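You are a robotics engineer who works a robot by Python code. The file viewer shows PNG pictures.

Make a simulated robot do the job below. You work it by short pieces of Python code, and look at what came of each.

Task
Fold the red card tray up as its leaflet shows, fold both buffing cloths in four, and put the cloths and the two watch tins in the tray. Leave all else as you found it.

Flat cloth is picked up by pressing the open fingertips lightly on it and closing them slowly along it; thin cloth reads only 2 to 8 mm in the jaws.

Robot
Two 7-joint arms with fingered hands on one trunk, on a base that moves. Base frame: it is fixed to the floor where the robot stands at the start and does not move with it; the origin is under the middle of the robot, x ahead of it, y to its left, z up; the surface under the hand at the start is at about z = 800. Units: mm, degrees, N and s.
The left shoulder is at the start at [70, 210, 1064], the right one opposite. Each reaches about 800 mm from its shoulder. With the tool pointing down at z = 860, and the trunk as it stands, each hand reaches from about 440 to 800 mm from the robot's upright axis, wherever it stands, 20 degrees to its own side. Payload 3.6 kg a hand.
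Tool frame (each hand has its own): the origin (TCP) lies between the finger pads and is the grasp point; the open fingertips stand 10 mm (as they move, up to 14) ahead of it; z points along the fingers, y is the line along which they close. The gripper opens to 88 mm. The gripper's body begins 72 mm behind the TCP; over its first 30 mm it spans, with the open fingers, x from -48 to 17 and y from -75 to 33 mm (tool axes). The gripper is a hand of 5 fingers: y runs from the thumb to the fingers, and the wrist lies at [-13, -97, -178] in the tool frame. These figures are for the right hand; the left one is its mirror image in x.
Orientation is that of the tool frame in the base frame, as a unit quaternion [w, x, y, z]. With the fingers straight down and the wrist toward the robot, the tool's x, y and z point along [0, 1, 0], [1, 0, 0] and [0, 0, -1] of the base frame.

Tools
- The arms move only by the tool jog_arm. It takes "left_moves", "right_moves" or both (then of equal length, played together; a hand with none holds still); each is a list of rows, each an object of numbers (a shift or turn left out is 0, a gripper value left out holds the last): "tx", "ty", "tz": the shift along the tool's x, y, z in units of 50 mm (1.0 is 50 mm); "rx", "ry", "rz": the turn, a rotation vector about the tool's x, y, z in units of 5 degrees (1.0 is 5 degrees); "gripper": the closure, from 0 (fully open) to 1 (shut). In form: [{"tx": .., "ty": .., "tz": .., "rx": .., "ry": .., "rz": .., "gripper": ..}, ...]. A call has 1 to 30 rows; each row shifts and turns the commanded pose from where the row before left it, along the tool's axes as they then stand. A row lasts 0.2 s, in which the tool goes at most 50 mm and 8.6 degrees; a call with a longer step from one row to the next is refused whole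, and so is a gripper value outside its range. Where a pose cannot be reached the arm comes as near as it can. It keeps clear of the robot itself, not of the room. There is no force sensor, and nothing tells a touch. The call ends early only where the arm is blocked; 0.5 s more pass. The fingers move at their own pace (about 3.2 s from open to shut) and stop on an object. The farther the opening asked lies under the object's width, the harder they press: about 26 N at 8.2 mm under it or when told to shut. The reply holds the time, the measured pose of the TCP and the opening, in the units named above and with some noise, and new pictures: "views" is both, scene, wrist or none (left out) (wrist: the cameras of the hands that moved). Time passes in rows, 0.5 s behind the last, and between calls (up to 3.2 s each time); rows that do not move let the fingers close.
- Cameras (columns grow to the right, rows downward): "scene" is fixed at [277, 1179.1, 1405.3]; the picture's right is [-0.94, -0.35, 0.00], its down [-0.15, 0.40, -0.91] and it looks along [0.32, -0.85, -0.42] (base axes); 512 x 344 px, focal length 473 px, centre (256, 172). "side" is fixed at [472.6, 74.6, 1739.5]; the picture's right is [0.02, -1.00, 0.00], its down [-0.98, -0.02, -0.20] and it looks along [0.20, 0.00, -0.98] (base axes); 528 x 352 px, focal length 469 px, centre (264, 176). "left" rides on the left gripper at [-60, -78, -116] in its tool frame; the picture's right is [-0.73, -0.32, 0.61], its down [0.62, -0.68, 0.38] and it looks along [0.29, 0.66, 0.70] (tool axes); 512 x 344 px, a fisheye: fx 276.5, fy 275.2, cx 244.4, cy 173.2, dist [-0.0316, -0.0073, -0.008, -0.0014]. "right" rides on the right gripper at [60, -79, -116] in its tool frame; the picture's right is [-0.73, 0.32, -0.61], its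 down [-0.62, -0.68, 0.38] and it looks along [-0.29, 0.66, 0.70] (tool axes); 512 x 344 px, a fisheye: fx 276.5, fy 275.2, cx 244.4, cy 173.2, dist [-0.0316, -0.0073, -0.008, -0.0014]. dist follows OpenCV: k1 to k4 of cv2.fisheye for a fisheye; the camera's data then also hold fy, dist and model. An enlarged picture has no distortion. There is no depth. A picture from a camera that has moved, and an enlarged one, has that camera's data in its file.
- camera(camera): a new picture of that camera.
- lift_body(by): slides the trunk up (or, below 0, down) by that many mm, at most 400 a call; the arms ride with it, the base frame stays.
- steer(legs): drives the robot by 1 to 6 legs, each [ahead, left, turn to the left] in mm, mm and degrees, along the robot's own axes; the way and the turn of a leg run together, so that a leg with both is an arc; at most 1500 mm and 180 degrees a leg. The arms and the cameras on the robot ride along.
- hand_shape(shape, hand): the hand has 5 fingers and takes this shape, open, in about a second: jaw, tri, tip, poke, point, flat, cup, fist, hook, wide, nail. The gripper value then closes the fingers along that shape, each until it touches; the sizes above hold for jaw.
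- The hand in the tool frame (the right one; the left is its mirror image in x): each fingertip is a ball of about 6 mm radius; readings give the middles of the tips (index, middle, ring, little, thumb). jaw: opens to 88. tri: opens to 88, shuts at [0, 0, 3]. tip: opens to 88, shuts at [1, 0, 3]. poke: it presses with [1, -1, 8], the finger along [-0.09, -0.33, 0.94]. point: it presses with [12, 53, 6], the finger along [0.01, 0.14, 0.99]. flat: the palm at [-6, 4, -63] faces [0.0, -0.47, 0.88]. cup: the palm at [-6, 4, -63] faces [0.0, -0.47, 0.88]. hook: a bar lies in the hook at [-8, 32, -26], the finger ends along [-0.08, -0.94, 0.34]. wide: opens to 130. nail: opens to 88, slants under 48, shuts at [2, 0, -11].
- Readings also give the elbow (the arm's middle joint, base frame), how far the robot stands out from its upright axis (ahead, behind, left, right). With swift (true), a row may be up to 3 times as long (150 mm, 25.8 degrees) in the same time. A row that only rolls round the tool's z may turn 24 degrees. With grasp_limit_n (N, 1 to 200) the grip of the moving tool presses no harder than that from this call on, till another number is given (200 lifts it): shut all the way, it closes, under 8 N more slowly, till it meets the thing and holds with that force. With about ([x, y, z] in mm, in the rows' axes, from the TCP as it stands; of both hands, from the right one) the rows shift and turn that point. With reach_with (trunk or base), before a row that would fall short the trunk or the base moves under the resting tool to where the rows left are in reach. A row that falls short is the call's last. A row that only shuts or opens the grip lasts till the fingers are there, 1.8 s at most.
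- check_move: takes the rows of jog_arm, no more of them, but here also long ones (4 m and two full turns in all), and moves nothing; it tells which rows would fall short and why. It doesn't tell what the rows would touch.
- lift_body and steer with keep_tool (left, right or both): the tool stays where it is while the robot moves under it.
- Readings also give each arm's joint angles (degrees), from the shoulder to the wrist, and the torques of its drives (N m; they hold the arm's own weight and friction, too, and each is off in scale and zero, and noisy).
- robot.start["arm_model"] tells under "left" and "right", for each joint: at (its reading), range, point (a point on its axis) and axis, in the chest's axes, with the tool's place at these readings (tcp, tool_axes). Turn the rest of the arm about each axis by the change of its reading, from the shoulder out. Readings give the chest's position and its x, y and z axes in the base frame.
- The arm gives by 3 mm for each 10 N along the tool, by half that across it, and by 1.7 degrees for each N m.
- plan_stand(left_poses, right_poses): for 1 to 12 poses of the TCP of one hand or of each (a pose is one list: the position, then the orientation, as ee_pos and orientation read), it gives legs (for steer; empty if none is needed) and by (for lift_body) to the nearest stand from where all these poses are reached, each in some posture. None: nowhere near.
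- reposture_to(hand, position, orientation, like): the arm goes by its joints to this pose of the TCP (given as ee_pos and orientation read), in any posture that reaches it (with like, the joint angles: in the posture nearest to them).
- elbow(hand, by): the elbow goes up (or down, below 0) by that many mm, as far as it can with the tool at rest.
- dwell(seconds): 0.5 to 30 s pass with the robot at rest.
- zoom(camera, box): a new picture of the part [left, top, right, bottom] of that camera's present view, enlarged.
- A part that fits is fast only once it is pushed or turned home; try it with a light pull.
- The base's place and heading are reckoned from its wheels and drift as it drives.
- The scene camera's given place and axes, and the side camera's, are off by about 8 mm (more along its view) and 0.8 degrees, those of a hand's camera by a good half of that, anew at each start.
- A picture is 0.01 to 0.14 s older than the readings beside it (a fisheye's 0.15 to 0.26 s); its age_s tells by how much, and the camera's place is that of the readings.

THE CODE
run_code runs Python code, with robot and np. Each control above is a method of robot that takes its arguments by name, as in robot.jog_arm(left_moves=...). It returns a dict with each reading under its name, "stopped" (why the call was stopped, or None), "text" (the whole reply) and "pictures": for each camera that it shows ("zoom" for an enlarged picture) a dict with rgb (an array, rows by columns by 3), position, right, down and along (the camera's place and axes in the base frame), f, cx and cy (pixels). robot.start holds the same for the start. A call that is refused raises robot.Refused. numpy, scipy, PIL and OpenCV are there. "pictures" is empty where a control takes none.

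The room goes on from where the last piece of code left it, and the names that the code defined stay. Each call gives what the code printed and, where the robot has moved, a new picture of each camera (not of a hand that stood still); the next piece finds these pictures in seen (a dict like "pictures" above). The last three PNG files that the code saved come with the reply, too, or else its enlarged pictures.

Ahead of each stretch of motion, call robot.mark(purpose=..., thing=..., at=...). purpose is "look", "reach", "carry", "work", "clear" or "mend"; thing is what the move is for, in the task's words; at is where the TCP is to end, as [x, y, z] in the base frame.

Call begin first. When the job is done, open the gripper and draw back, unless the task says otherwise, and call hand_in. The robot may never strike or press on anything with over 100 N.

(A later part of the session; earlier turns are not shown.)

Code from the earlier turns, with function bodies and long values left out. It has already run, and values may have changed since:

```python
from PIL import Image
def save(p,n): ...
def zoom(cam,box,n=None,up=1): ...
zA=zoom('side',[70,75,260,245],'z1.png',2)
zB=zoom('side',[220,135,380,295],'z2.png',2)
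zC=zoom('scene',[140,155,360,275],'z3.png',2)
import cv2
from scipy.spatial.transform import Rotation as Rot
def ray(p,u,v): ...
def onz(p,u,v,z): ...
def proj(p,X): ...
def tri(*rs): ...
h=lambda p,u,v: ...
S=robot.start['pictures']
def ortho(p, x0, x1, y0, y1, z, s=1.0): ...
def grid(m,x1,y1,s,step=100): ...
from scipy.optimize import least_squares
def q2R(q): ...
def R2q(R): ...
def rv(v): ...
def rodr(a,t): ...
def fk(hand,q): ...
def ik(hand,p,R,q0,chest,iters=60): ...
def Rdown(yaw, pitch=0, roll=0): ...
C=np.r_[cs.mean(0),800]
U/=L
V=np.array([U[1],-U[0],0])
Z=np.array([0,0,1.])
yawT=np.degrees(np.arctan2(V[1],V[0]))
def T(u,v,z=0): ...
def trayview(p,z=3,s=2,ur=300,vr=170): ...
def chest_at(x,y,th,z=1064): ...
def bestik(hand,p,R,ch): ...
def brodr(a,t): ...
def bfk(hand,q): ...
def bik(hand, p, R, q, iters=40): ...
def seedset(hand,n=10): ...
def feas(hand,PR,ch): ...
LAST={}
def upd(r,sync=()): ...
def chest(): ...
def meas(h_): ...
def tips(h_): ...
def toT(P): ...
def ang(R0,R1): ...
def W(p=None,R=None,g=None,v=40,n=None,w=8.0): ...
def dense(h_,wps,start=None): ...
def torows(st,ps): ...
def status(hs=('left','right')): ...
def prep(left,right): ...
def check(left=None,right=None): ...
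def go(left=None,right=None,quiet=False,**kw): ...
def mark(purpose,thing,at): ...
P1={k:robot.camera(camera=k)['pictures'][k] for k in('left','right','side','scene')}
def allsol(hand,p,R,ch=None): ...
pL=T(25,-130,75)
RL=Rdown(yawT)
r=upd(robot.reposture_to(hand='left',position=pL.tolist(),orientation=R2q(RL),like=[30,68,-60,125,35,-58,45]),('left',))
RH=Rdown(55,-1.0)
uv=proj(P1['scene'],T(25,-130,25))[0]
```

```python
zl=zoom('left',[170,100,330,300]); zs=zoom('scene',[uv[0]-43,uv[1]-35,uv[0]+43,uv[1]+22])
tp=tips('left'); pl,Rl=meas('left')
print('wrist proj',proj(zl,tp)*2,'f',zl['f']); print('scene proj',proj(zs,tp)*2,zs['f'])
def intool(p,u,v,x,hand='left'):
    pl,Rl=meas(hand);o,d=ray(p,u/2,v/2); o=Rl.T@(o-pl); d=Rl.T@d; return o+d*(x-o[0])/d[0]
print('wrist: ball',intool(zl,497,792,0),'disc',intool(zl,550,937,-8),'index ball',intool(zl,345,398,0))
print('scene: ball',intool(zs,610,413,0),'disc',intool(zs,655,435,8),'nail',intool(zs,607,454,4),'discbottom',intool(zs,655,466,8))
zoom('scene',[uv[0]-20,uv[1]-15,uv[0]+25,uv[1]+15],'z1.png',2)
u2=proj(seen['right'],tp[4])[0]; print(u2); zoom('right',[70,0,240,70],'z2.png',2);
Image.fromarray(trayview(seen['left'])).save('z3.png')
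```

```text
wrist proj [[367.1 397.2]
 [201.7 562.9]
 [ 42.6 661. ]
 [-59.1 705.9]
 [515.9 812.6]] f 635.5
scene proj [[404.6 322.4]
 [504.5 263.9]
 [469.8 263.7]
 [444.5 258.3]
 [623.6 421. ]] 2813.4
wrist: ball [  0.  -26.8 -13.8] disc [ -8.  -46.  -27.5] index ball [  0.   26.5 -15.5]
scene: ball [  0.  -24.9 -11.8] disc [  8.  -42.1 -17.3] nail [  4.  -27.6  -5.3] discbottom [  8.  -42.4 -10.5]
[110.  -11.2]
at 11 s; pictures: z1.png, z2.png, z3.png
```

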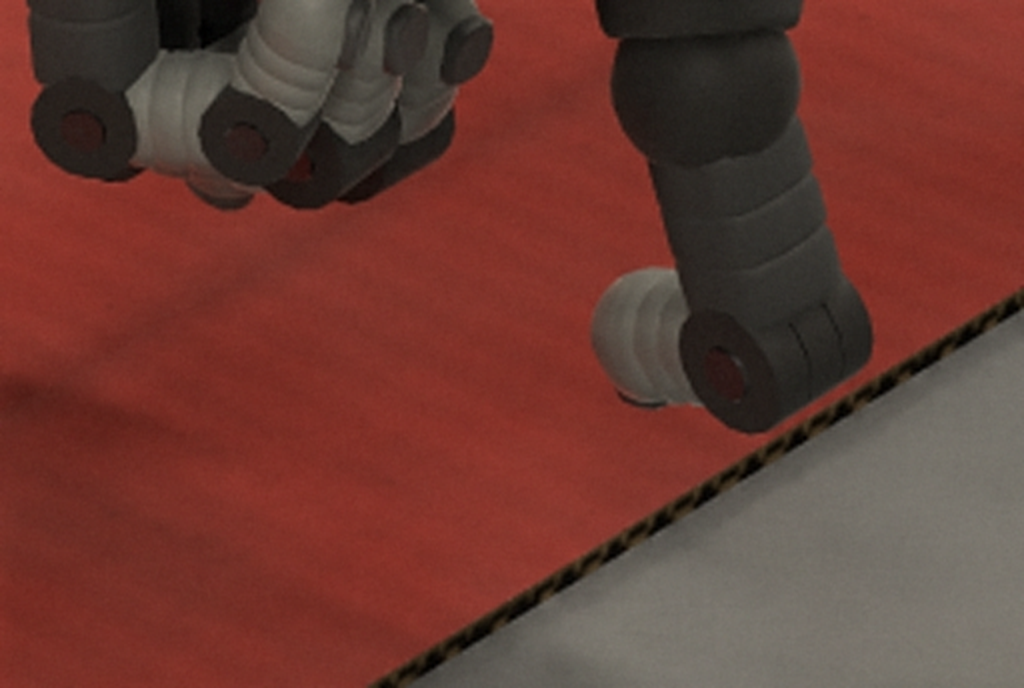

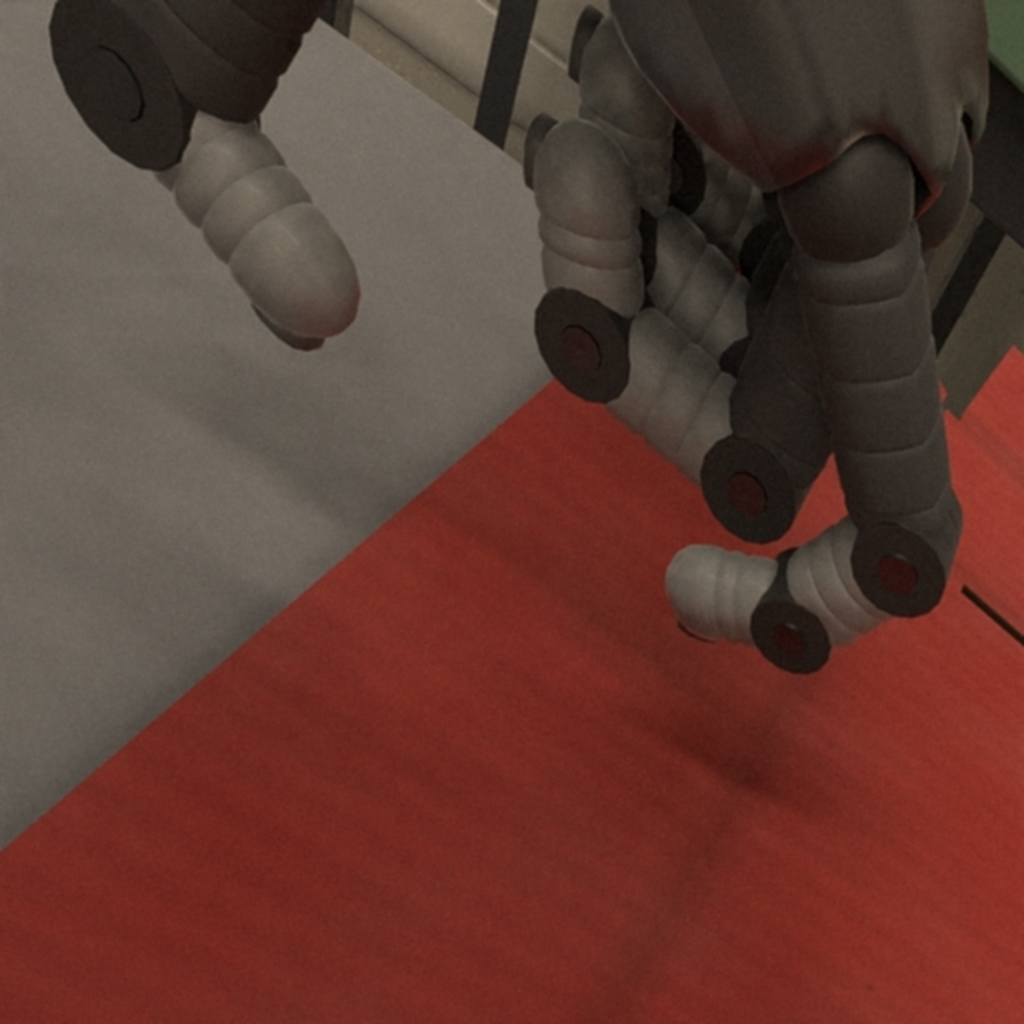

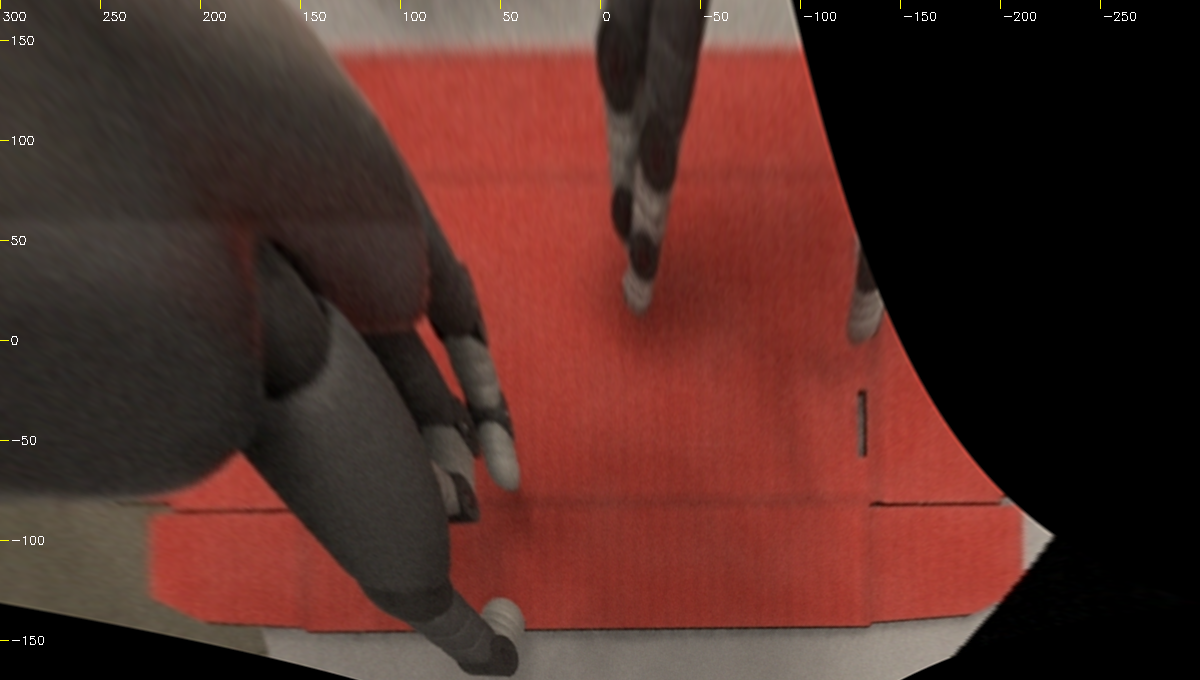

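```python
TH=np.array([0.2,-28.5,-11.5]); IX=np.array([-0.5,28.4,-11.2])
def at(tip,P,R): return np.array(P)-R@tip
RL=Rdown(yawT,5)
tq0={h_:np.array(LAST[h_+'_joint torques']) for h_ in('left','right')}
mark('reach','red card tray: near long wall',at(TH,T(25,-153,6),RL))
go(left=[W(at(TH,T(25,-154,14),RL),RL,n=2),W(at(TH,T(25,-153,6),RL),n=2)],right=[W(T(-75,-12,12),n=2),W(T(-75,-12,7),n=2)])
print(toT(tips('left')),toT(tips('right')))
for h_ in tq0: print(np.array(LAST[h_+'_joint torques'])-tq0[h_])
zoom('right',[70,0,240,90],'z2.png',2);
```

```text
left p [544.9 235.1 798.4] T [  24.2 -124.5   -1.6] dev [-1.  -0.2  1.4] dang 0.2 w 43.7 q [ 20.  69. -54. 129.  20. -50.  55.] el [293.0, 530.0, 1037.0]
right p [609.9 100.2 812.2] T [-75.  -12.3  12.2] dev [-0.3  0.1  5.2] dang 1.1 w 86.8 q [  82.   12. -110.   87. -115.   33. -152.] el [450.1, -231.0, 1104.0]
[[  23.8  -97.2   12.1]
 [  31.1 -130.7   37.6]
 [  46.  -134.7   44.6]
 [  54.5 -135.7   49.4]
 [  23.2 -154.7    7.2]] [[ -26.    -7.2   10.7]
 [ -28.7    6.9    9.6]
 [ -30.9   21.    12.5]
 [ -35.9   33.2   28.5]
 [-123.7  -22.9   11.2]]
[-0.7 -0.2 -1.2 -0.7  0.1 -0.2 -0. ]
[-4.7 -0.1 -3.5 -1.   0.2  0.9 -0. ]
at 12 s; pictures: scene, right, left, side, z2.png
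```

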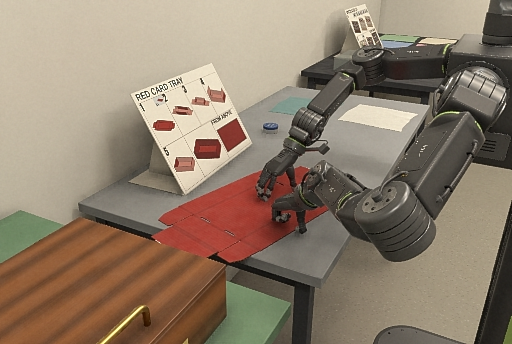

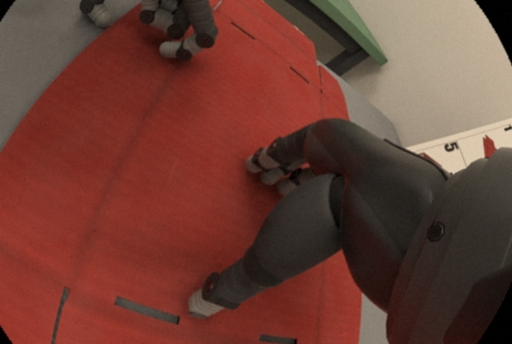

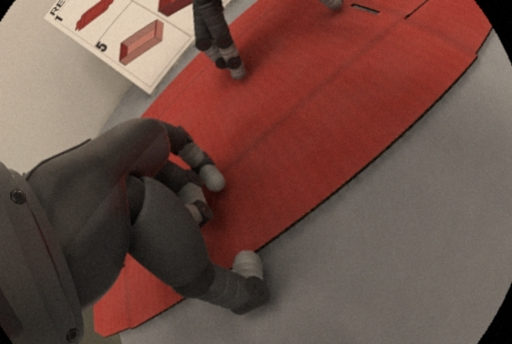

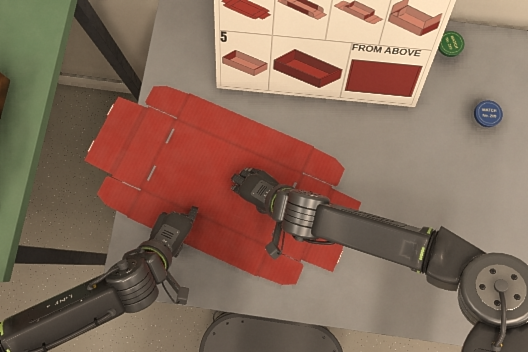

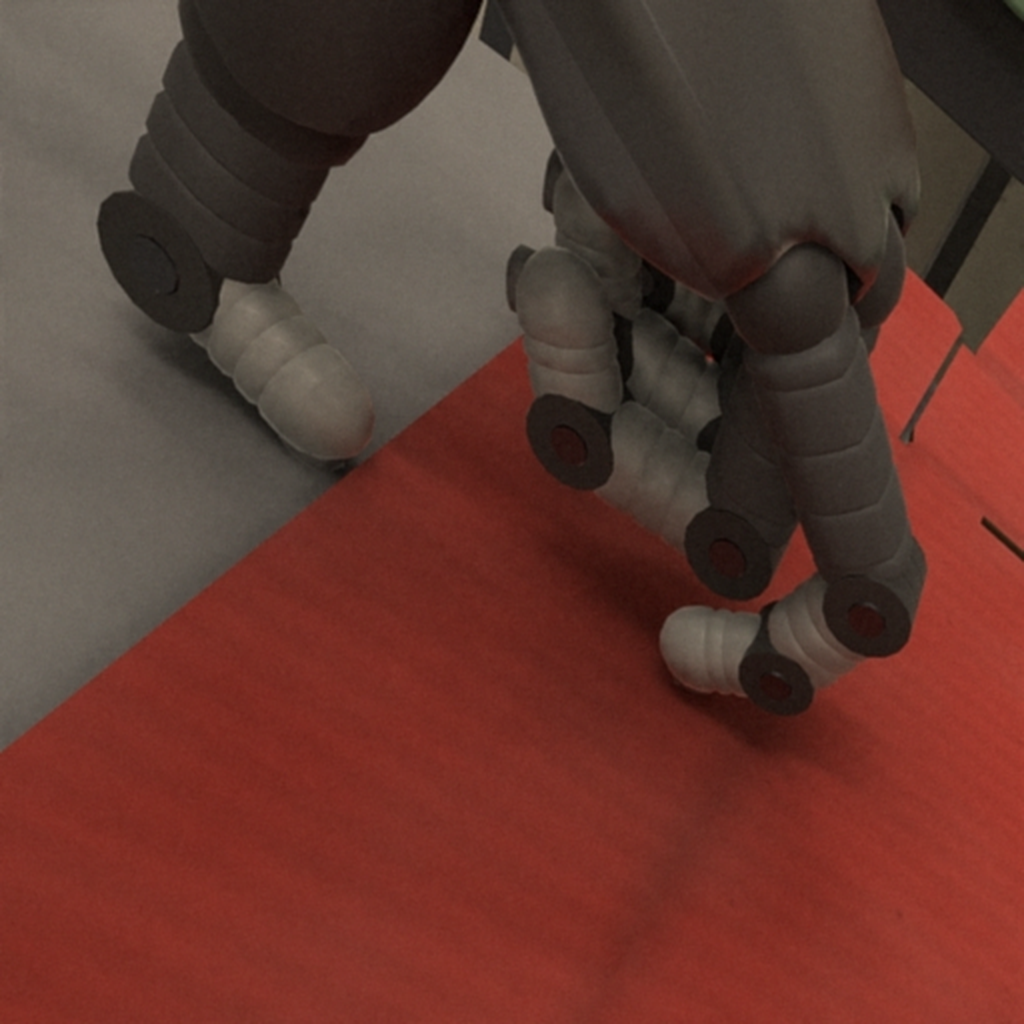

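```python
mark('work','red card tray: near long wall',at(TH,T(25,-142,6),RL))
RH=Rdown(55,1.0)
go(left=[W(n=1),W(at(TH,T(25,-142,6),RL),n=4)],right=[W(T(-75,-12,5),RH,n=1)])
print(toT(tips('left')),toT(tips('right')))
for h_ in tq0: print(np.array(LAST[h_+'_joint torques'])-tq0[h_])
zoom('right',[70,0,240,90],'z2.png',2);zoom('left',[200,200,320,320],'z1.png',2);
```

```text
left p [553.2 232.9 798.5] T [  25.4 -115.9   -1.5] dev [-2.8  1.9  1.5] dang 0.2 w 45.0 q [ 21.  68. -54. 128.  21. -50.  53.] el [298.0, 526.0, 1031.9]
right p [610.5 100.9 810.8] T [-74.2 -12.1  10.8] dev [0.3 0.8 5.8] dang 0.8 w 82.8 q [  81.   13. -110.   88. -118.   32. -150.] el [448.0, -236.0, 1099.0]
[[  25.   -88.6   12.1]
 [  32.3 -122.1   37.7]
 [  47.2 -126.    44.7]
 [  55.7 -127.1   49.5]
 [  26.7 -145.2    6.8]] [[ -25.1   -7.    10.8]
 [ -26.    10.     9.3]
 [ -29.9   21.2   12.6]
 [ -35.4   33.3   28.6]
 [-124.4  -21.8    8.3]]
[ 0.5 -1.8  0.2 -0.9 -0.4  0.7  0.1]
[-5.4 -2.2 -3.7  1.2  0.7  0.5 -0. ]
at 13 s; pictures: scene, right, left, side, z2.png, z1.png
```

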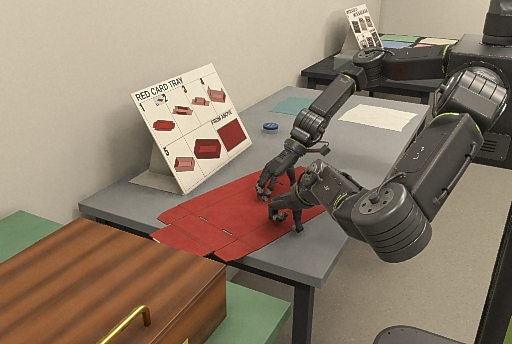

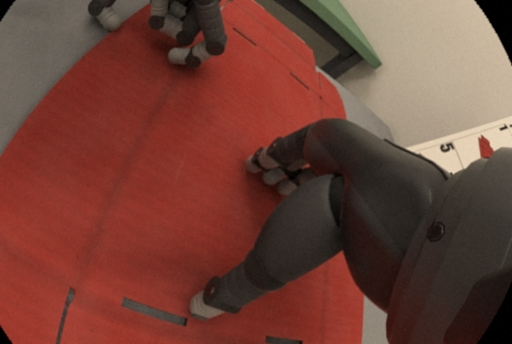

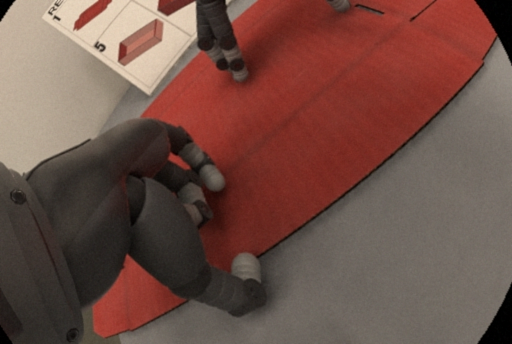

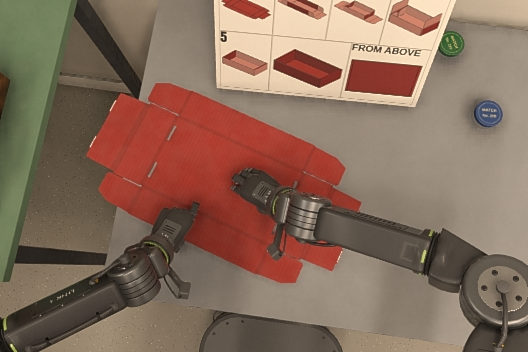

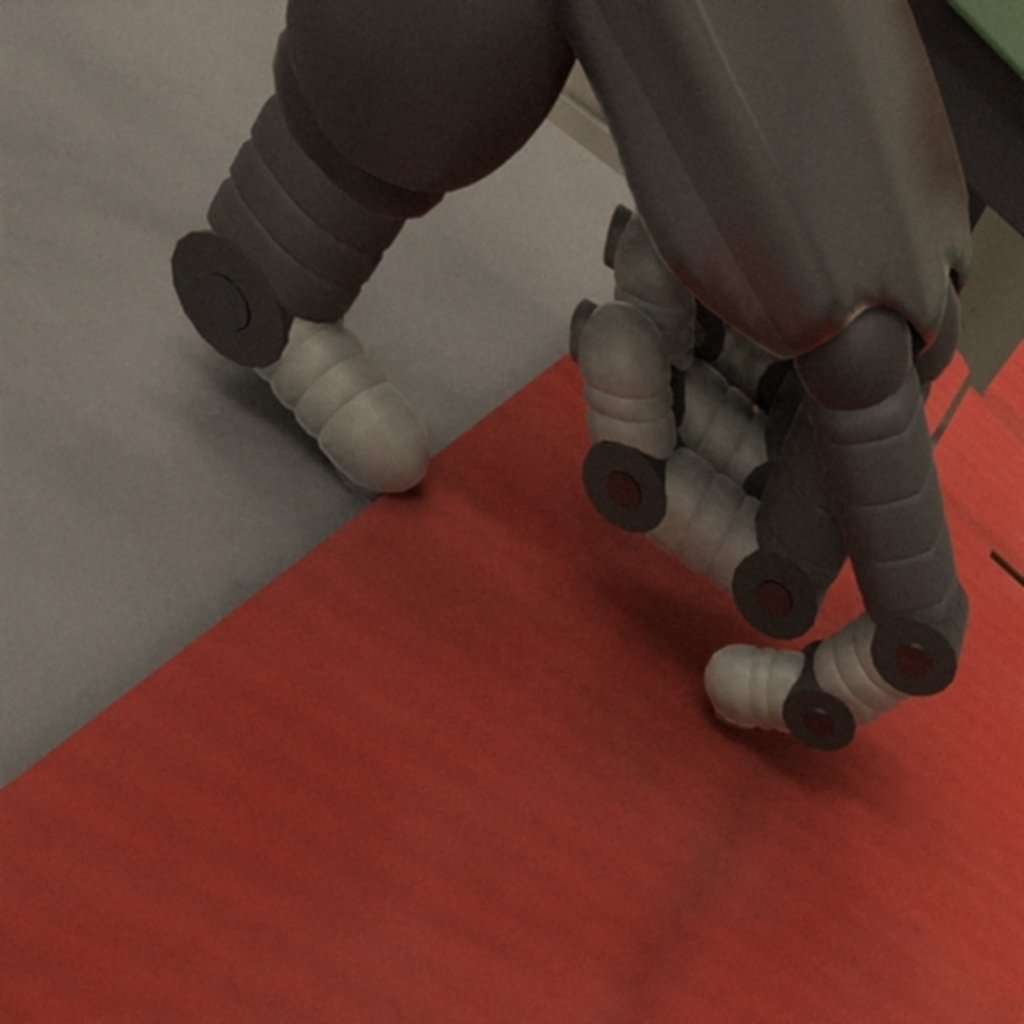

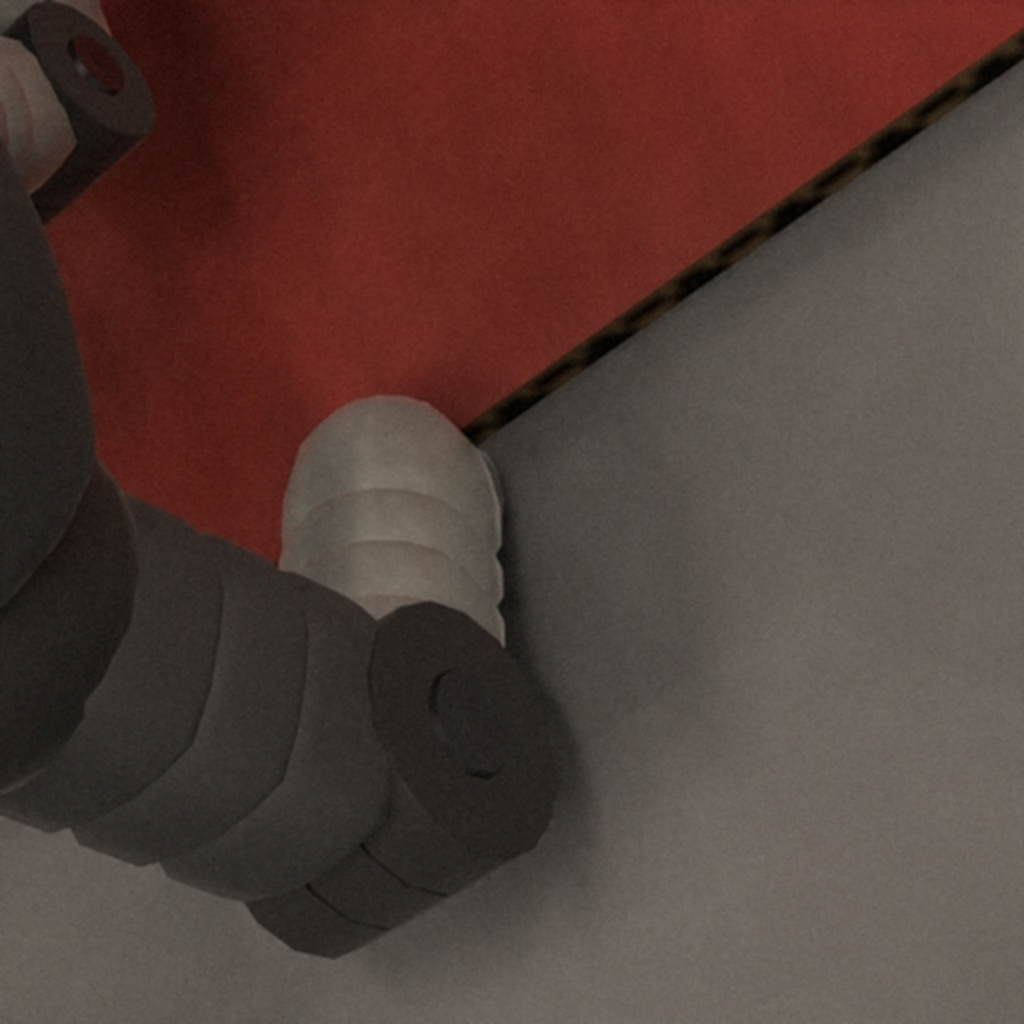

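```python
mark('work','red card tray: near long wall',at(TH,T(25,-138,17),RL))
go(left=[W(at(TH,T(25,-139,9),RL),n=2),W(at(TH,T(25,-138,17),RL),n=3)])
print(toT(tips('left')),toT(tips('right')))
for h_ in tq0: print(np.array(LAST[h_+'_joint torques'])-tq0[h_])
zoom('right',[70,0,240,90],'z2.png',2);zoom('left',[200,200,320,320],'z1.png',2);
```

```text
left p [559.3 229.7 808.4] T [  24.8 -109.1    8.4] dev [-0.4  0.2  0.4] dang 0.2 w 44.3 q [ 22.  68. -53. 128.  23. -52.  52.] el [302.0, 525.0, 1033.0]
[[  24.4  -81.8   22.1]
 [  31.7 -115.3   47.6]
 [  46.6 -119.3   54.6]
 [  55.1 -120.3   59.4]
 [  23.8 -138.    17.5]] [[ -25.    -7.3   11.3]
 [ -26.8    7.6   10.8]
 [ -29.7   20.9   13.1]
 [ -35.1   33.    29. ]
 [-123.9  -23.     8.1]]
[0.4 0.4 0.2 0.2 0.  0.1 0. ]
[-5.8 -1.1 -4.2  0.3  0.6  0.8 -0. ]
at 15 s; pictures: scene, left, side, z2.png, z1.png
```

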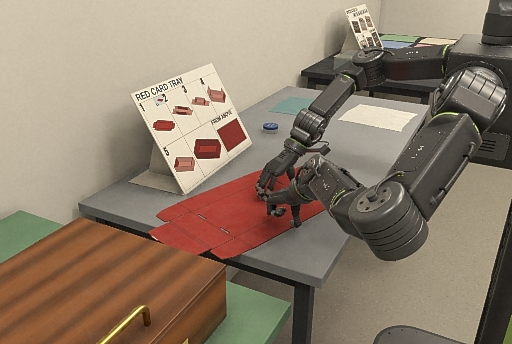

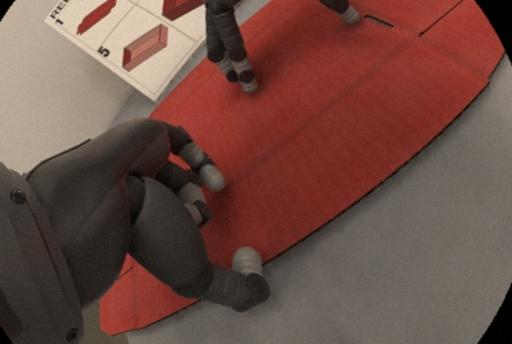

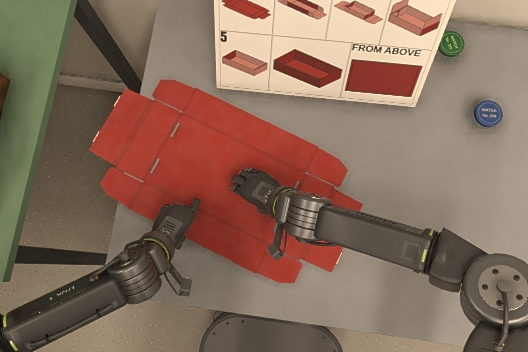

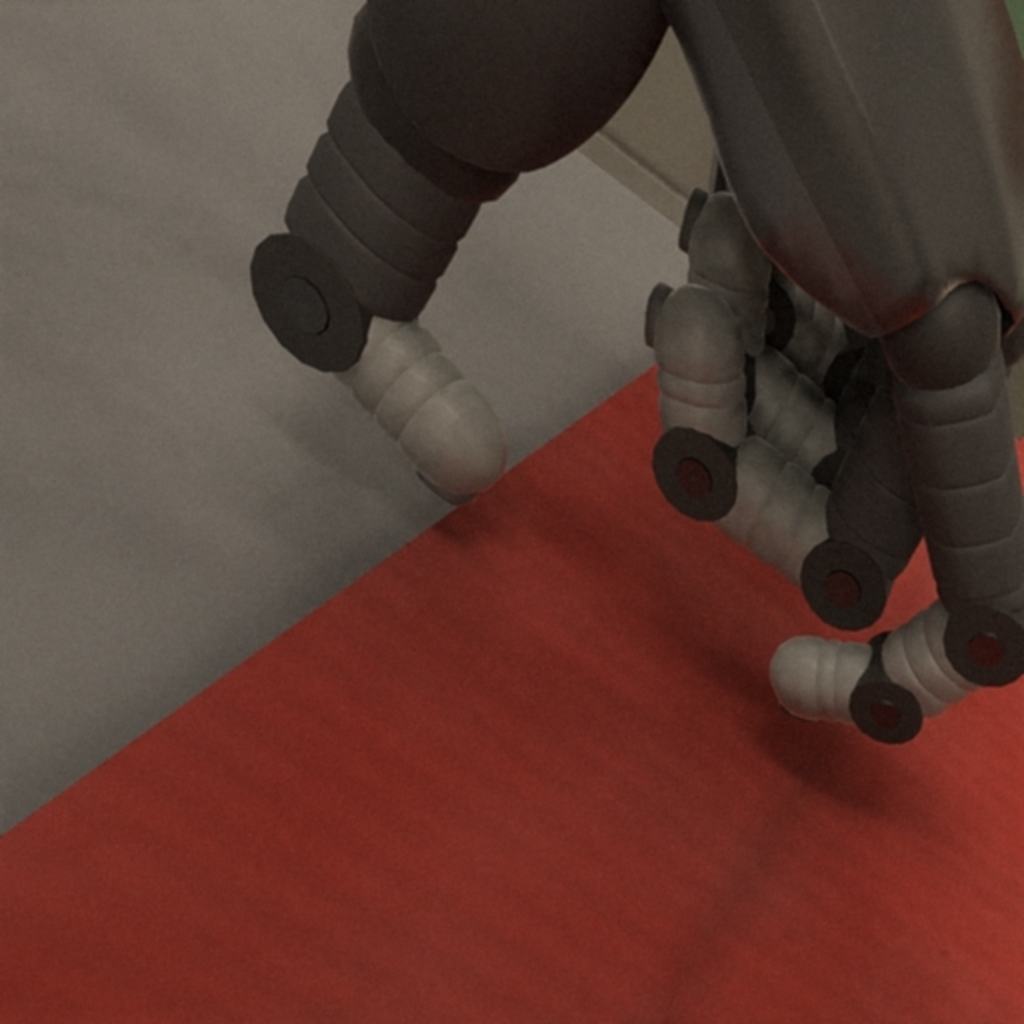

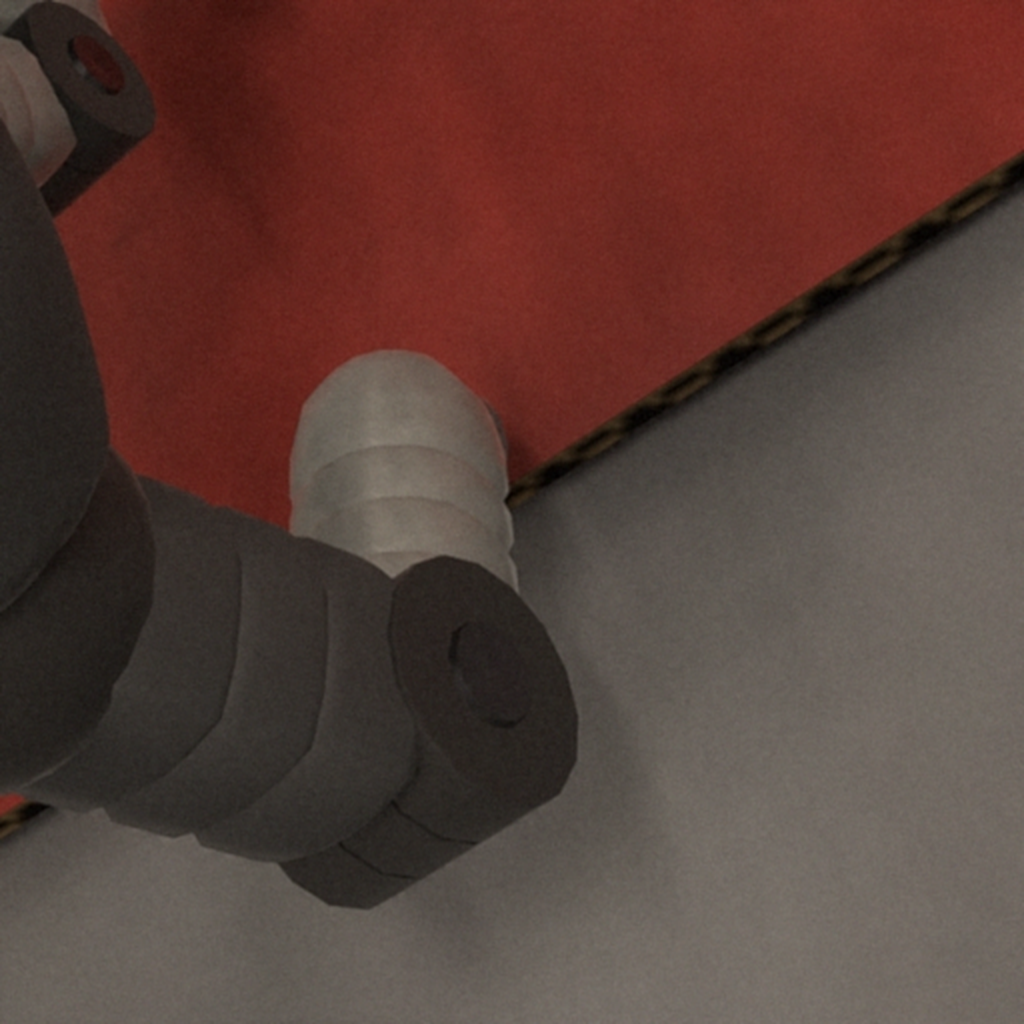

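```python
P2={k:robot.camera(camera=k)['pictures'][k] for k in('left','right','side','scene')}
a=zoom('scene',[190,210,290,277],'z1.png',2)
b=zoom('left',[360,20,512,170],'z2.png',2)
zS2=zoom('side',[75,70,370,290]); Image.fromarray(trayview(zS2)).save('z3.png')
```

```text
at 15 s; pictures: z1.png, z2.png, z3.png
```

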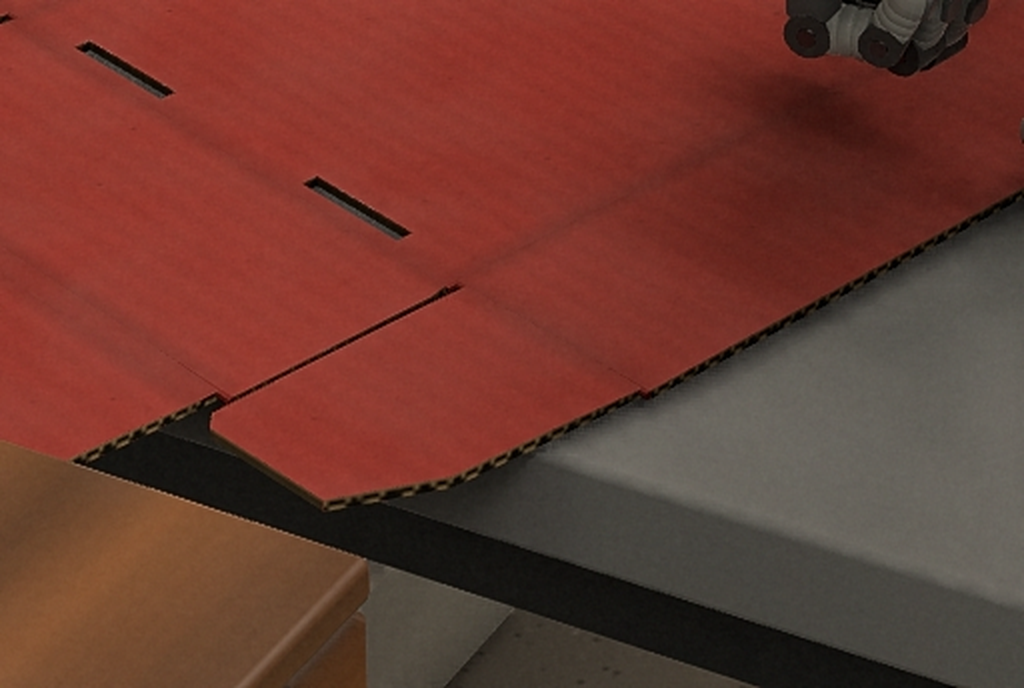

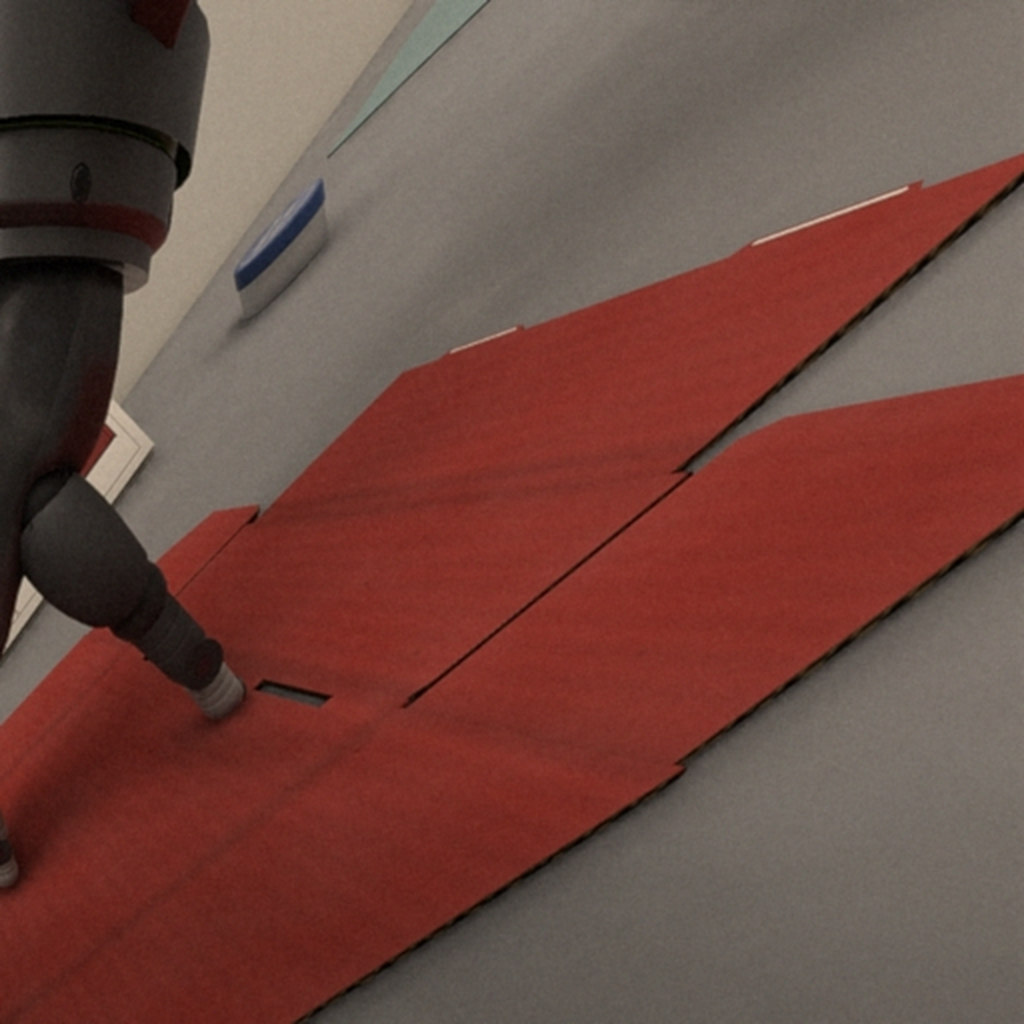

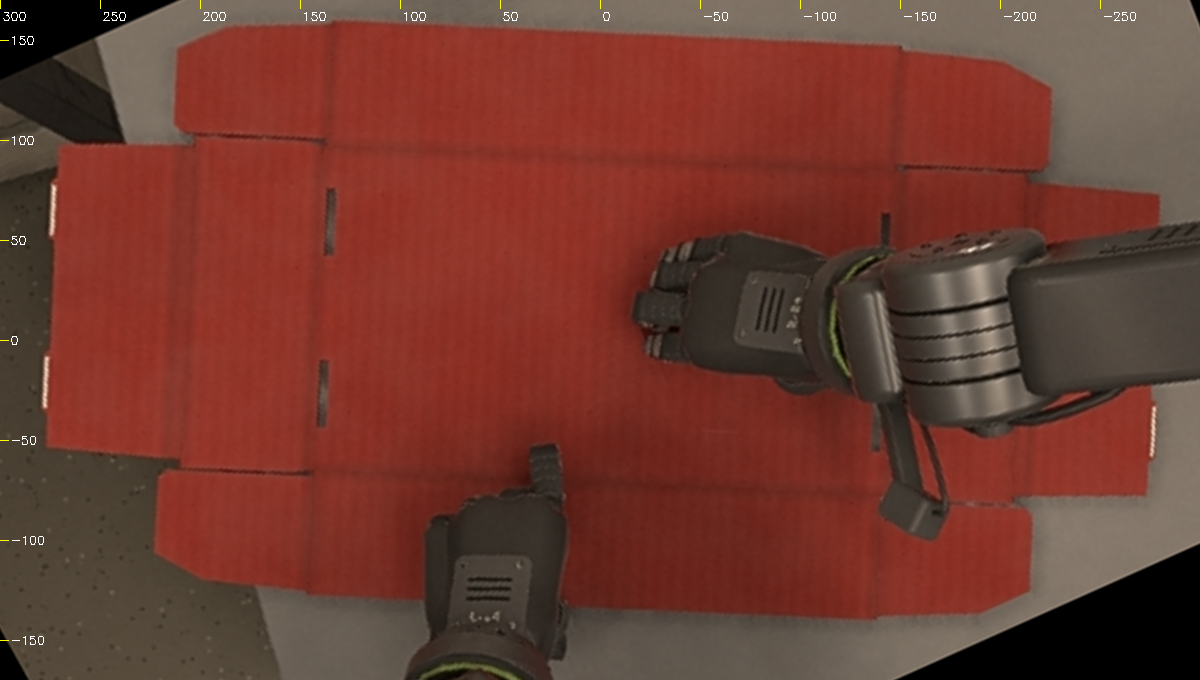

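```python
from scipy import ndimage as ndi
# ---- hinged model (flat coords u,v on the top face, z=3). s=+1 left end / far wall
def rotabout(P,p0,ax,a): return (P-p0)@rodr(np.array(ax,float),np.radians(a)).T+p0
HZ=1.5
def place(name,P,A):
    P=np.array(P,float)
    if P.shape[-1]==2: P=np.c_[P,np.full(len(P),3.)]
    if name=='floor': return P
    if name[0]=='e':   # ear: e + L/R + F/N
        su=1 if name[1]=='L' else -1; P=rotabout(P,np.array([su*142.5,0,HZ]),[0,-su,0],A.get(name,0)); return place('w'+name[2],P,A)
    if name[0]=='w':
        sv=1 if name[1]=='F' else -1; return rotabout(P,np.array([0,sv*81.5,HZ]),[sv,0,0],A.get(name,0))
    su=1 if name[1]=='L' else -1
    hu,par={'o':(145.5,'floor'),'s':(206.5,'o'+name[1]),'i':(214.5,'s'+name[1])}[name[0]]
    return place(par,rotabout(P,np.array([su*hu,0,HZ]),[0,-su,0],A.get(name,0)),A)
PAN={'floor':[(145.5,81.5),(145.5,-81.5),(-145.5,-81.5),(-145.5,81.5)]}
for n_,sv in(('F',1),('N',-1)):
    PAN['w'+n_]=[(142.5,sv*81.5),(142.5,sv*143.5),(-142.5,sv*143.5),(-142.5,sv*81.5)]
    for m_,su in(('L',1),('R',-1)):
        PAN['e'+m_+n_]=[(su*a_,sv*b_) for a_,b_ in[(142.5,85),(214,85),(219,90),(219,125.5),(193,138.3),(142.5,141.2)]]
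for m_,su in(('L',1),('R',-1)):
    PAN['o'+m_]=[(su*145.5,82.5),(su*208,82.5),(su*208,-82.5),(su*145.5,-82.5)]
    PAN['s'+m_]=[(su*206.5,78.5),(su*214.5,78.3),(su*214.5,-78.3),(su*206.5,-78.5)]
    PAN['i'+m_]=[(su*a_,b_) for a_,b_ in[(214.5,78.3),(275.5,75.3),(275.5,58),(279,57),(279,29),(275.5,28),(275.5,-28),(279,-29),(279,-57),(275.5,-58),(275.5,-75.3),(214.5,-78.3)]]
SLOT=[[(su*136.7,sv*26.5),(su*141,sv*26.5),(su*141,sv*60),(su*136.7,sv*60)] for su in(1,-1) for sv in(1,-1)]
def toW(P,pose):  # pose: x,y,yaw(of v axis)
    c,s=np.cos(np.radians(pose[2])),np.sin(np.radians(pose[2])); Vv=np.array([c,s,0]);Uu=np.array([-s,c,0])
    return np.array([pose[0],pose[1],800])+P[:,:1]*Uu+P[:,1:2]*Vv+P[:,2:3]*Z
def setpose(pose):
    global C,U,V,yawT,POSE
    POSE=np.array(pose,float); yawT=pose[2]; c,s=np.cos(np.radians(yawT)),np.sin(np.radians(yawT)); V=np.array([c,s,0]);U=np.array([-s,c,0]);C=np.array([pose[0],pose[1],800.])
CAL={k:np.zeros(6) for k in('left','right','side','scene')}
def cal(p,k,c=None):
    c=CAL[k] if c is None else c
    B=np.stack([p['right'],p['down'],p['along']],1); B=Rot.from_matrix(B).as_matrix(); B2=B@rv(c[3:])
    q=dict(p); q['position']=np.array(p['position'])+B@c[:3]; q['right'],q['down'],q['along']=B2.T; return q
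def overlay(p,k,pose,A,fn=None,up=2,extra=None):
    p=cal(p,k); im=cv2.resize(np.ascontiguousarray(p['rgb']),None,fx=up,fy=up,interpolation=cv2.INTER_CUBIC)
    for n_,poly in list(PAN.items())+[('floor',s_) for s_ in SLOT]:
        poly=np.array(poly,float); pp=np.vstack([np.linspace(poly[i],poly[(i+1)%len(poly)],8) for i in range(len(poly))])
        X=toW(place(n_,pp,A),pose); ok=((X-p['position'])@p['along'])>10
        uvv=proj(p,X)*up-0.5
        for i in range(len(uvv)-1):
            if ok[i] and ok[i+1] and np.abs(uvv[i:i+2]).max()<5000: cv2.line(im,tuple((uvv[i]*16).astype(int)),tuple((uvv[i+1]*16).astype(int)),(0,255,255),1,cv2.LINE_AA,4)
    if extra is not None:
        for x_ in proj(p,extra)*up-0.5: cv2.circle(im,tuple(x_.astype(int)),3,(255,255,0),-1)
    if fn: Image.fromarray(im).save(fn)
    return im
# hand-picked features (picture, camera, state, u,v,z, px,py at 2x)
def R_(p,px,py,pose0):  # from an earlier rectified view back to the picture
    X=toW(np.array([[300-px/2,170-py/2,3.]]),pose0); return proj(p,X)[0]
pose0=np.array([C[0],C[1],yawT]); OBS=[]
def addr(p,k,lst):
    for (u_,v_),(px,py) in lst: OBS.append((p,k,np.array([u_,v_,3.]),R_(p,px,py,pose0)))
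def addp(p,k,lst):
    for (u_,v_),(px,py) in lst: OBS.append((p,k,np.array([u_,v_,3.]),np.array([px,py])/2))
sFL,sNL,sFR,sNR=(138.85,43.25),(138.85,-43.25),(-138.85,43.25),(-138.85,-43.25)
cFL,cNL,cFR,cNR=(142.5,143.5),(142.5,-143.5),(-142.5,143.5),(-142.5,-143.5)
addp(zA,'side',[(sFL,(548,252)),(sNL,(470.5,405.5)),(cFL,(629,76)),(cNL,(372,588)),((275.5,75.3),(336,91)),((275.5,-75.3),(195,353))])
addp(zB,'side',[(sFR,(496,240)),(sNR,(421,411)),(cFR,(587,49)),(cNR,(341,622)),((-275.5,75.3),(797,296)),((-275.5,-75.3),(671,602))])
addp(zC,'scene',[(sFL,(305,365)),(sNL,(418,426)),(sNR,(761,243)),(cFL,(182,303)),(cNL,(560,510)),(cFR,(538,148)),(cNR,(906,300)),((275.5,75.3),(53,442)),((-275.5,-75.3),(939,187)),((219,125.5),(85,368)),((219,-125.5),(415,563))])
addp(zright,'right',[(sNR,(453,301)),(sFR,(724,229)),(cFR,(917,184)),((-275.5,75.3),(963,463)),((-275.5,-75.3),(581,748)),((-219,-125.5),(178,732)),((-219,125.5),(973,319))])
addr(P1['right'],'right',[(sFR,(875,258)),(cFR,(882,59)),(cFL,(323,60)),((-275.5,75.3),(1145,195))])
addp(zleft,'left',[(sFR,(510,592)),(sNR,(575,667)),(cNR,(699,795)),((-219,-125.5),(950,680)),((-275.5,75.3),(780,404)),((-219,125.5),(598,456))])
addr(S['left'],'left',[(sFL,(306,255)),(sNL,(308,428)),(sFR,(861,251)),(sNR,(863,425)),(cNL,(302,630))])
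addr(P1['left'],'left',[(sFL,(305,256)),(sNL,(307,429)),(sFR,(862,250)),(sNR,(864,424)),(cNL,(301,631)),(cFR,(868,47)),(cFL,(295,51))])
TIPOBS=[(zl,'left',tp[0],np.array([345,398])/2),(zl,'left',tp[4],np.array([497,792])/2),(zs,'scene',tp[4],np.array([610,413])/2)]
r0=robot.start; tr0=np.array(r0['right_ee_pos'])+np.array(r0['right_fingertips'])@q2R(r0['right_orientation']).T
zr0=dict(S['right']); zz=zoom('right',[170,110,330,330]); zr0={k_:v_ for k_,v_ in zz.items()}
B0=np.stack([S['right'][k_] for k_ in('right','down','along')],1); B1=np.stack([P2['right'][k_] for k_ in('right','down','along')],1)
for k_ in('right','down','along'): zr0[k_]=B0@B1.T@zz[k_]
zr0['position']=S['right']['position']
print(proj(zr0,tr0)*2)
TIPOBS+=[(zr0,'right',tr0[0],np.array([521,233])/2),(zr0,'right',tr0[1],np.array([580,286])/2),(zr0,'right',tr0[2],np.array([649,326])/2),(zr0,'right',tr0[4],np.array([288,868])/2)]
KS=['left','right','side','scene']
def res(x):
    cc={k:x[6*i:6*i+6] for i,k in enumerate(KS)}; pose=x[24:27]; out=[]
    for p,k,Pf,uv_ in OBS:
        q=cal(p,k,cc[k]); X=toW(Pf[None],pose); o,d=ray(q,*uv_); e=X[0]-o; e=e-d*(e@d); out+=list(e/0.8)
    for p,k,X,uv_ in TIPOBS:
        q=cal(p,k,cc[k]); o,d=ray(q,*uv_); e=X-o; e=e-d*(e@d); out+=list(e/0.8)
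    for k in KS:
        s_=0.55 if k in('left','right') else 1
        out+=list(cc[k][:3]/(np.array([5,5,8])*s_))+list(cc[k][3:]/(0.5*s_))
    return np.array(out)
sol=least_squares(res,np.r_[np.zeros(24),pose0],loss='soft_l1')
for i,k in enumerate(KS): CAL[k]=sol.x[6*i:6*i+6]; print(k,np.round(CAL[k],2).tolist())
print(sol.x[24:],pose0); print(np.linalg.norm(res(sol.x)[:-24].reshape(-1,3),axis=1)*0.8)
poseA=sol.x[24:27].copy()
```

```text
[[538.3 225. ]
 [595.3 280. ]
 [666.1 322.1]
 [788.1 346.5]
 [309.5 865.8]]
left [1.94, 0.15, -1.93, 0.07, 0.5, 0.15]
right [2.66, -0.8, -2.95, 0.24, -0.14, 0.0]
side [-1.75, -0.78, -2.5, -0.12, -0.04, -0.16]
scene [7.42, 3.04, 5.79, 0.05, -0.27, -0.59]
[648.6 167.2 -22.5] [650.3 164.6 -22.8]
[0.3 0.2 0.1 0.5 0.1 0.5 0.3 0.2 0.6 1.7 0.2 0.6 0.1 0.4 0.3 0.6 0.6 2.  0.5 0.8 0.2 1.6 0.5 0.5 0.7 0.9 0.6 0.7 0.5 1.3 0.9 0.9 0.3 1.1 0.6 0.9 1.1 0.5 0.4
 0.6 0.8 0.9 0.5 0.2 0.4 1.1 0.9 0.1 0.5 1.5 0.9 1.  0.4 1.7 1.2 0.6 0.6 0.9 0.5]
at 15 s; pictures: 056_zoom.png
```

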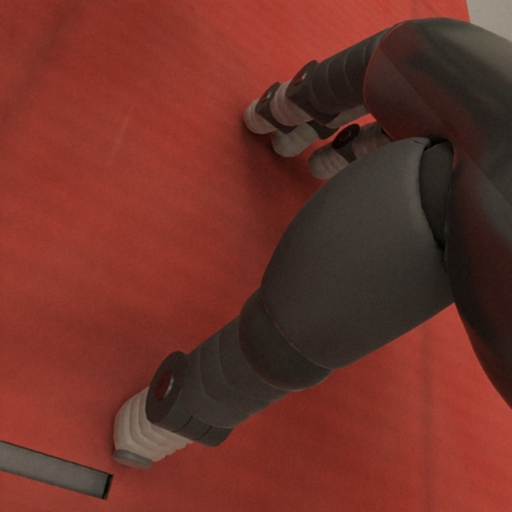

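```python
ANG={}
def fit(obs,free,pose=None,fixpose=False):
    pose=POSE if pose is None else pose
    rs=[(ray(cal(p,k),px/2,py/2),n_,np.array([Pf],float)) for p,k,n_,Pf,(px,py) in obs]
    def f(x):
        A=dict(ANG);A.update(zip(free,x[3:]));out=[]
        for (o,d),n_,Pf in rs:
            e=toW(place(n_,Pf,A),x[:3])[0]-o; out+=list(e-d*(e@d))
        return np.r_[out,(x[:3]-pose)*(10 if fixpose else 1e-3)]
    s=least_squares(f,np.r_[pose,[ANG.get(n_,0)+1e-2 for n_ in free]],loss='soft_l1')
    print('pose',s.x[:3],dict(zip(free,s.x[3:].round(1).tolist())),'res',np.linalg.norm(s.fun[:-3].reshape(-1,3),axis=1))
    ANG.update(zip(free,s.x[3:])); setpose(s.x[:3]); return s
o1=[(zS2,'side',n_,Pf,2*R_(zS2,px,py,pose0)) for n_,Pf,(px,py) in[('floor',sFL,(330,222)),('floor',sNL,(322,393)),('floor',cFL,(333,21)),('floor',cFR,(902,46)),('wN',cNL,(307,594)),('wN',cNR,(876,619))]]
o1+=[(a,'scene','floor',sFL,(125,69)),(a,'scene','floor',sNL,(357,208)),(a,'scene','wN',cNL,(648,390)),(a,'scene','eLN',(219,-125.5),(327,499)),(b,'left','floor',sNR,(293,693)),(b,'left','wN',cNR,(686,765))]
setpose(poseA); fit(o1,['wN','eLN'])
print(toT(tips('left')), place('wN',[(25,-143.5)],ANG))
overlay(P2['left'],'left',POSE,ANG,'z1.png',2,tips('left'));
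```

```text
pose [657.4 161.7 -25.1] {'wN': -0.2, 'eLN': 0.3} res [0.4 0.5 0.7 1.  0.3 0.7 0.2 0.3 0.9 0.9 2.9 2.2]
[[  20.6  -90.4   22.1]
 [  26.5 -124.2   47.6]
 [  41.3 -128.8   54.6]
 [  49.7 -130.2   59.4]
 [  17.7 -146.6   17.5]] [[  25.  -143.5    2.8]]
at 15 s; pictures: z1.png
```

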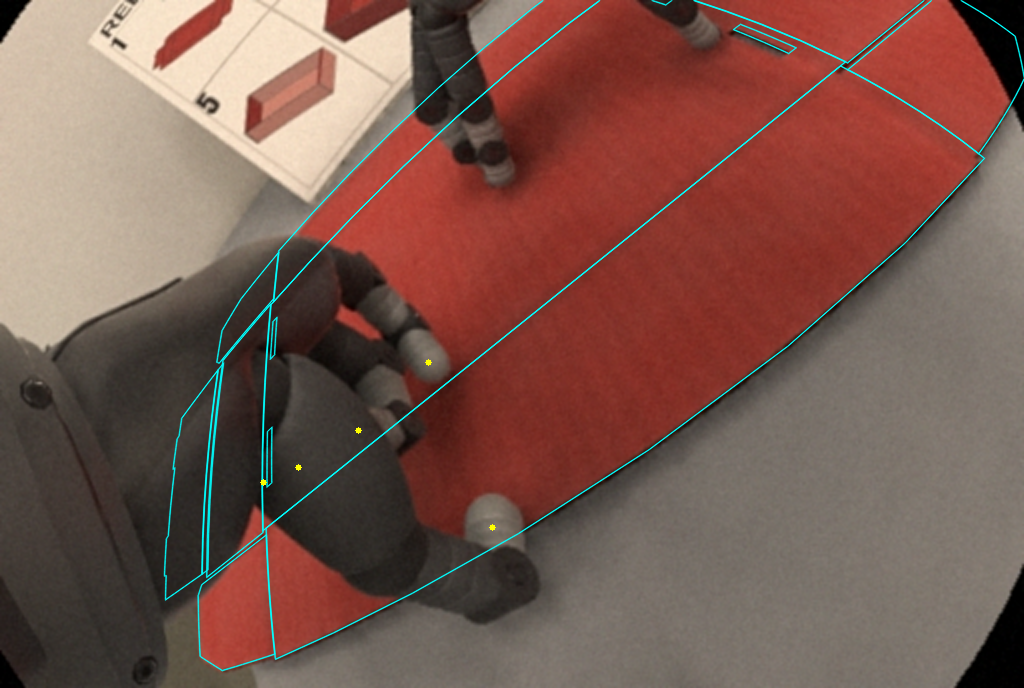

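```python
status(); print(toT(tips('right')))
zE=zoom('side',[0,0,240,320],'z1.png',2)
zF=zoom('scene',[60,170,350,344],'z2.png',2)
Image.fromarray(cv2.resize(P1['left']['rgb'],None,fx=2,fy=2,interpolation=cv2.INTER_CUBIC)).save('z3.png')
```

```text
left p [559.3 229.7 808.4] T [  19.9 -117.7    8.4] dev [-0.4  0.2  0.4] dang 0.2 w 44.3 q [ 22.  68. -53. 128.  23. -52.  52.] el [302.0, 525.0, 1033.0]
right p [610.5 101.  811.1] T [-74.9 -16.7  11.1] dev [0.3 0.9 6.1] dang 1.0 w 83.1 q [  82.   14. -110.   88. -118.   32. -151.] el [448.0, -236.0, 1100.0]
[[ -25.7  -14.    11.3]
 [ -26.9    1.    10.8]
 [ -29.2   14.4   13.1]
 [ -34.2   26.7   29. ]
 [-125.2  -25.6    8.1]]
at 15 s; pictures: z1.png, z2.png, z3.png
```

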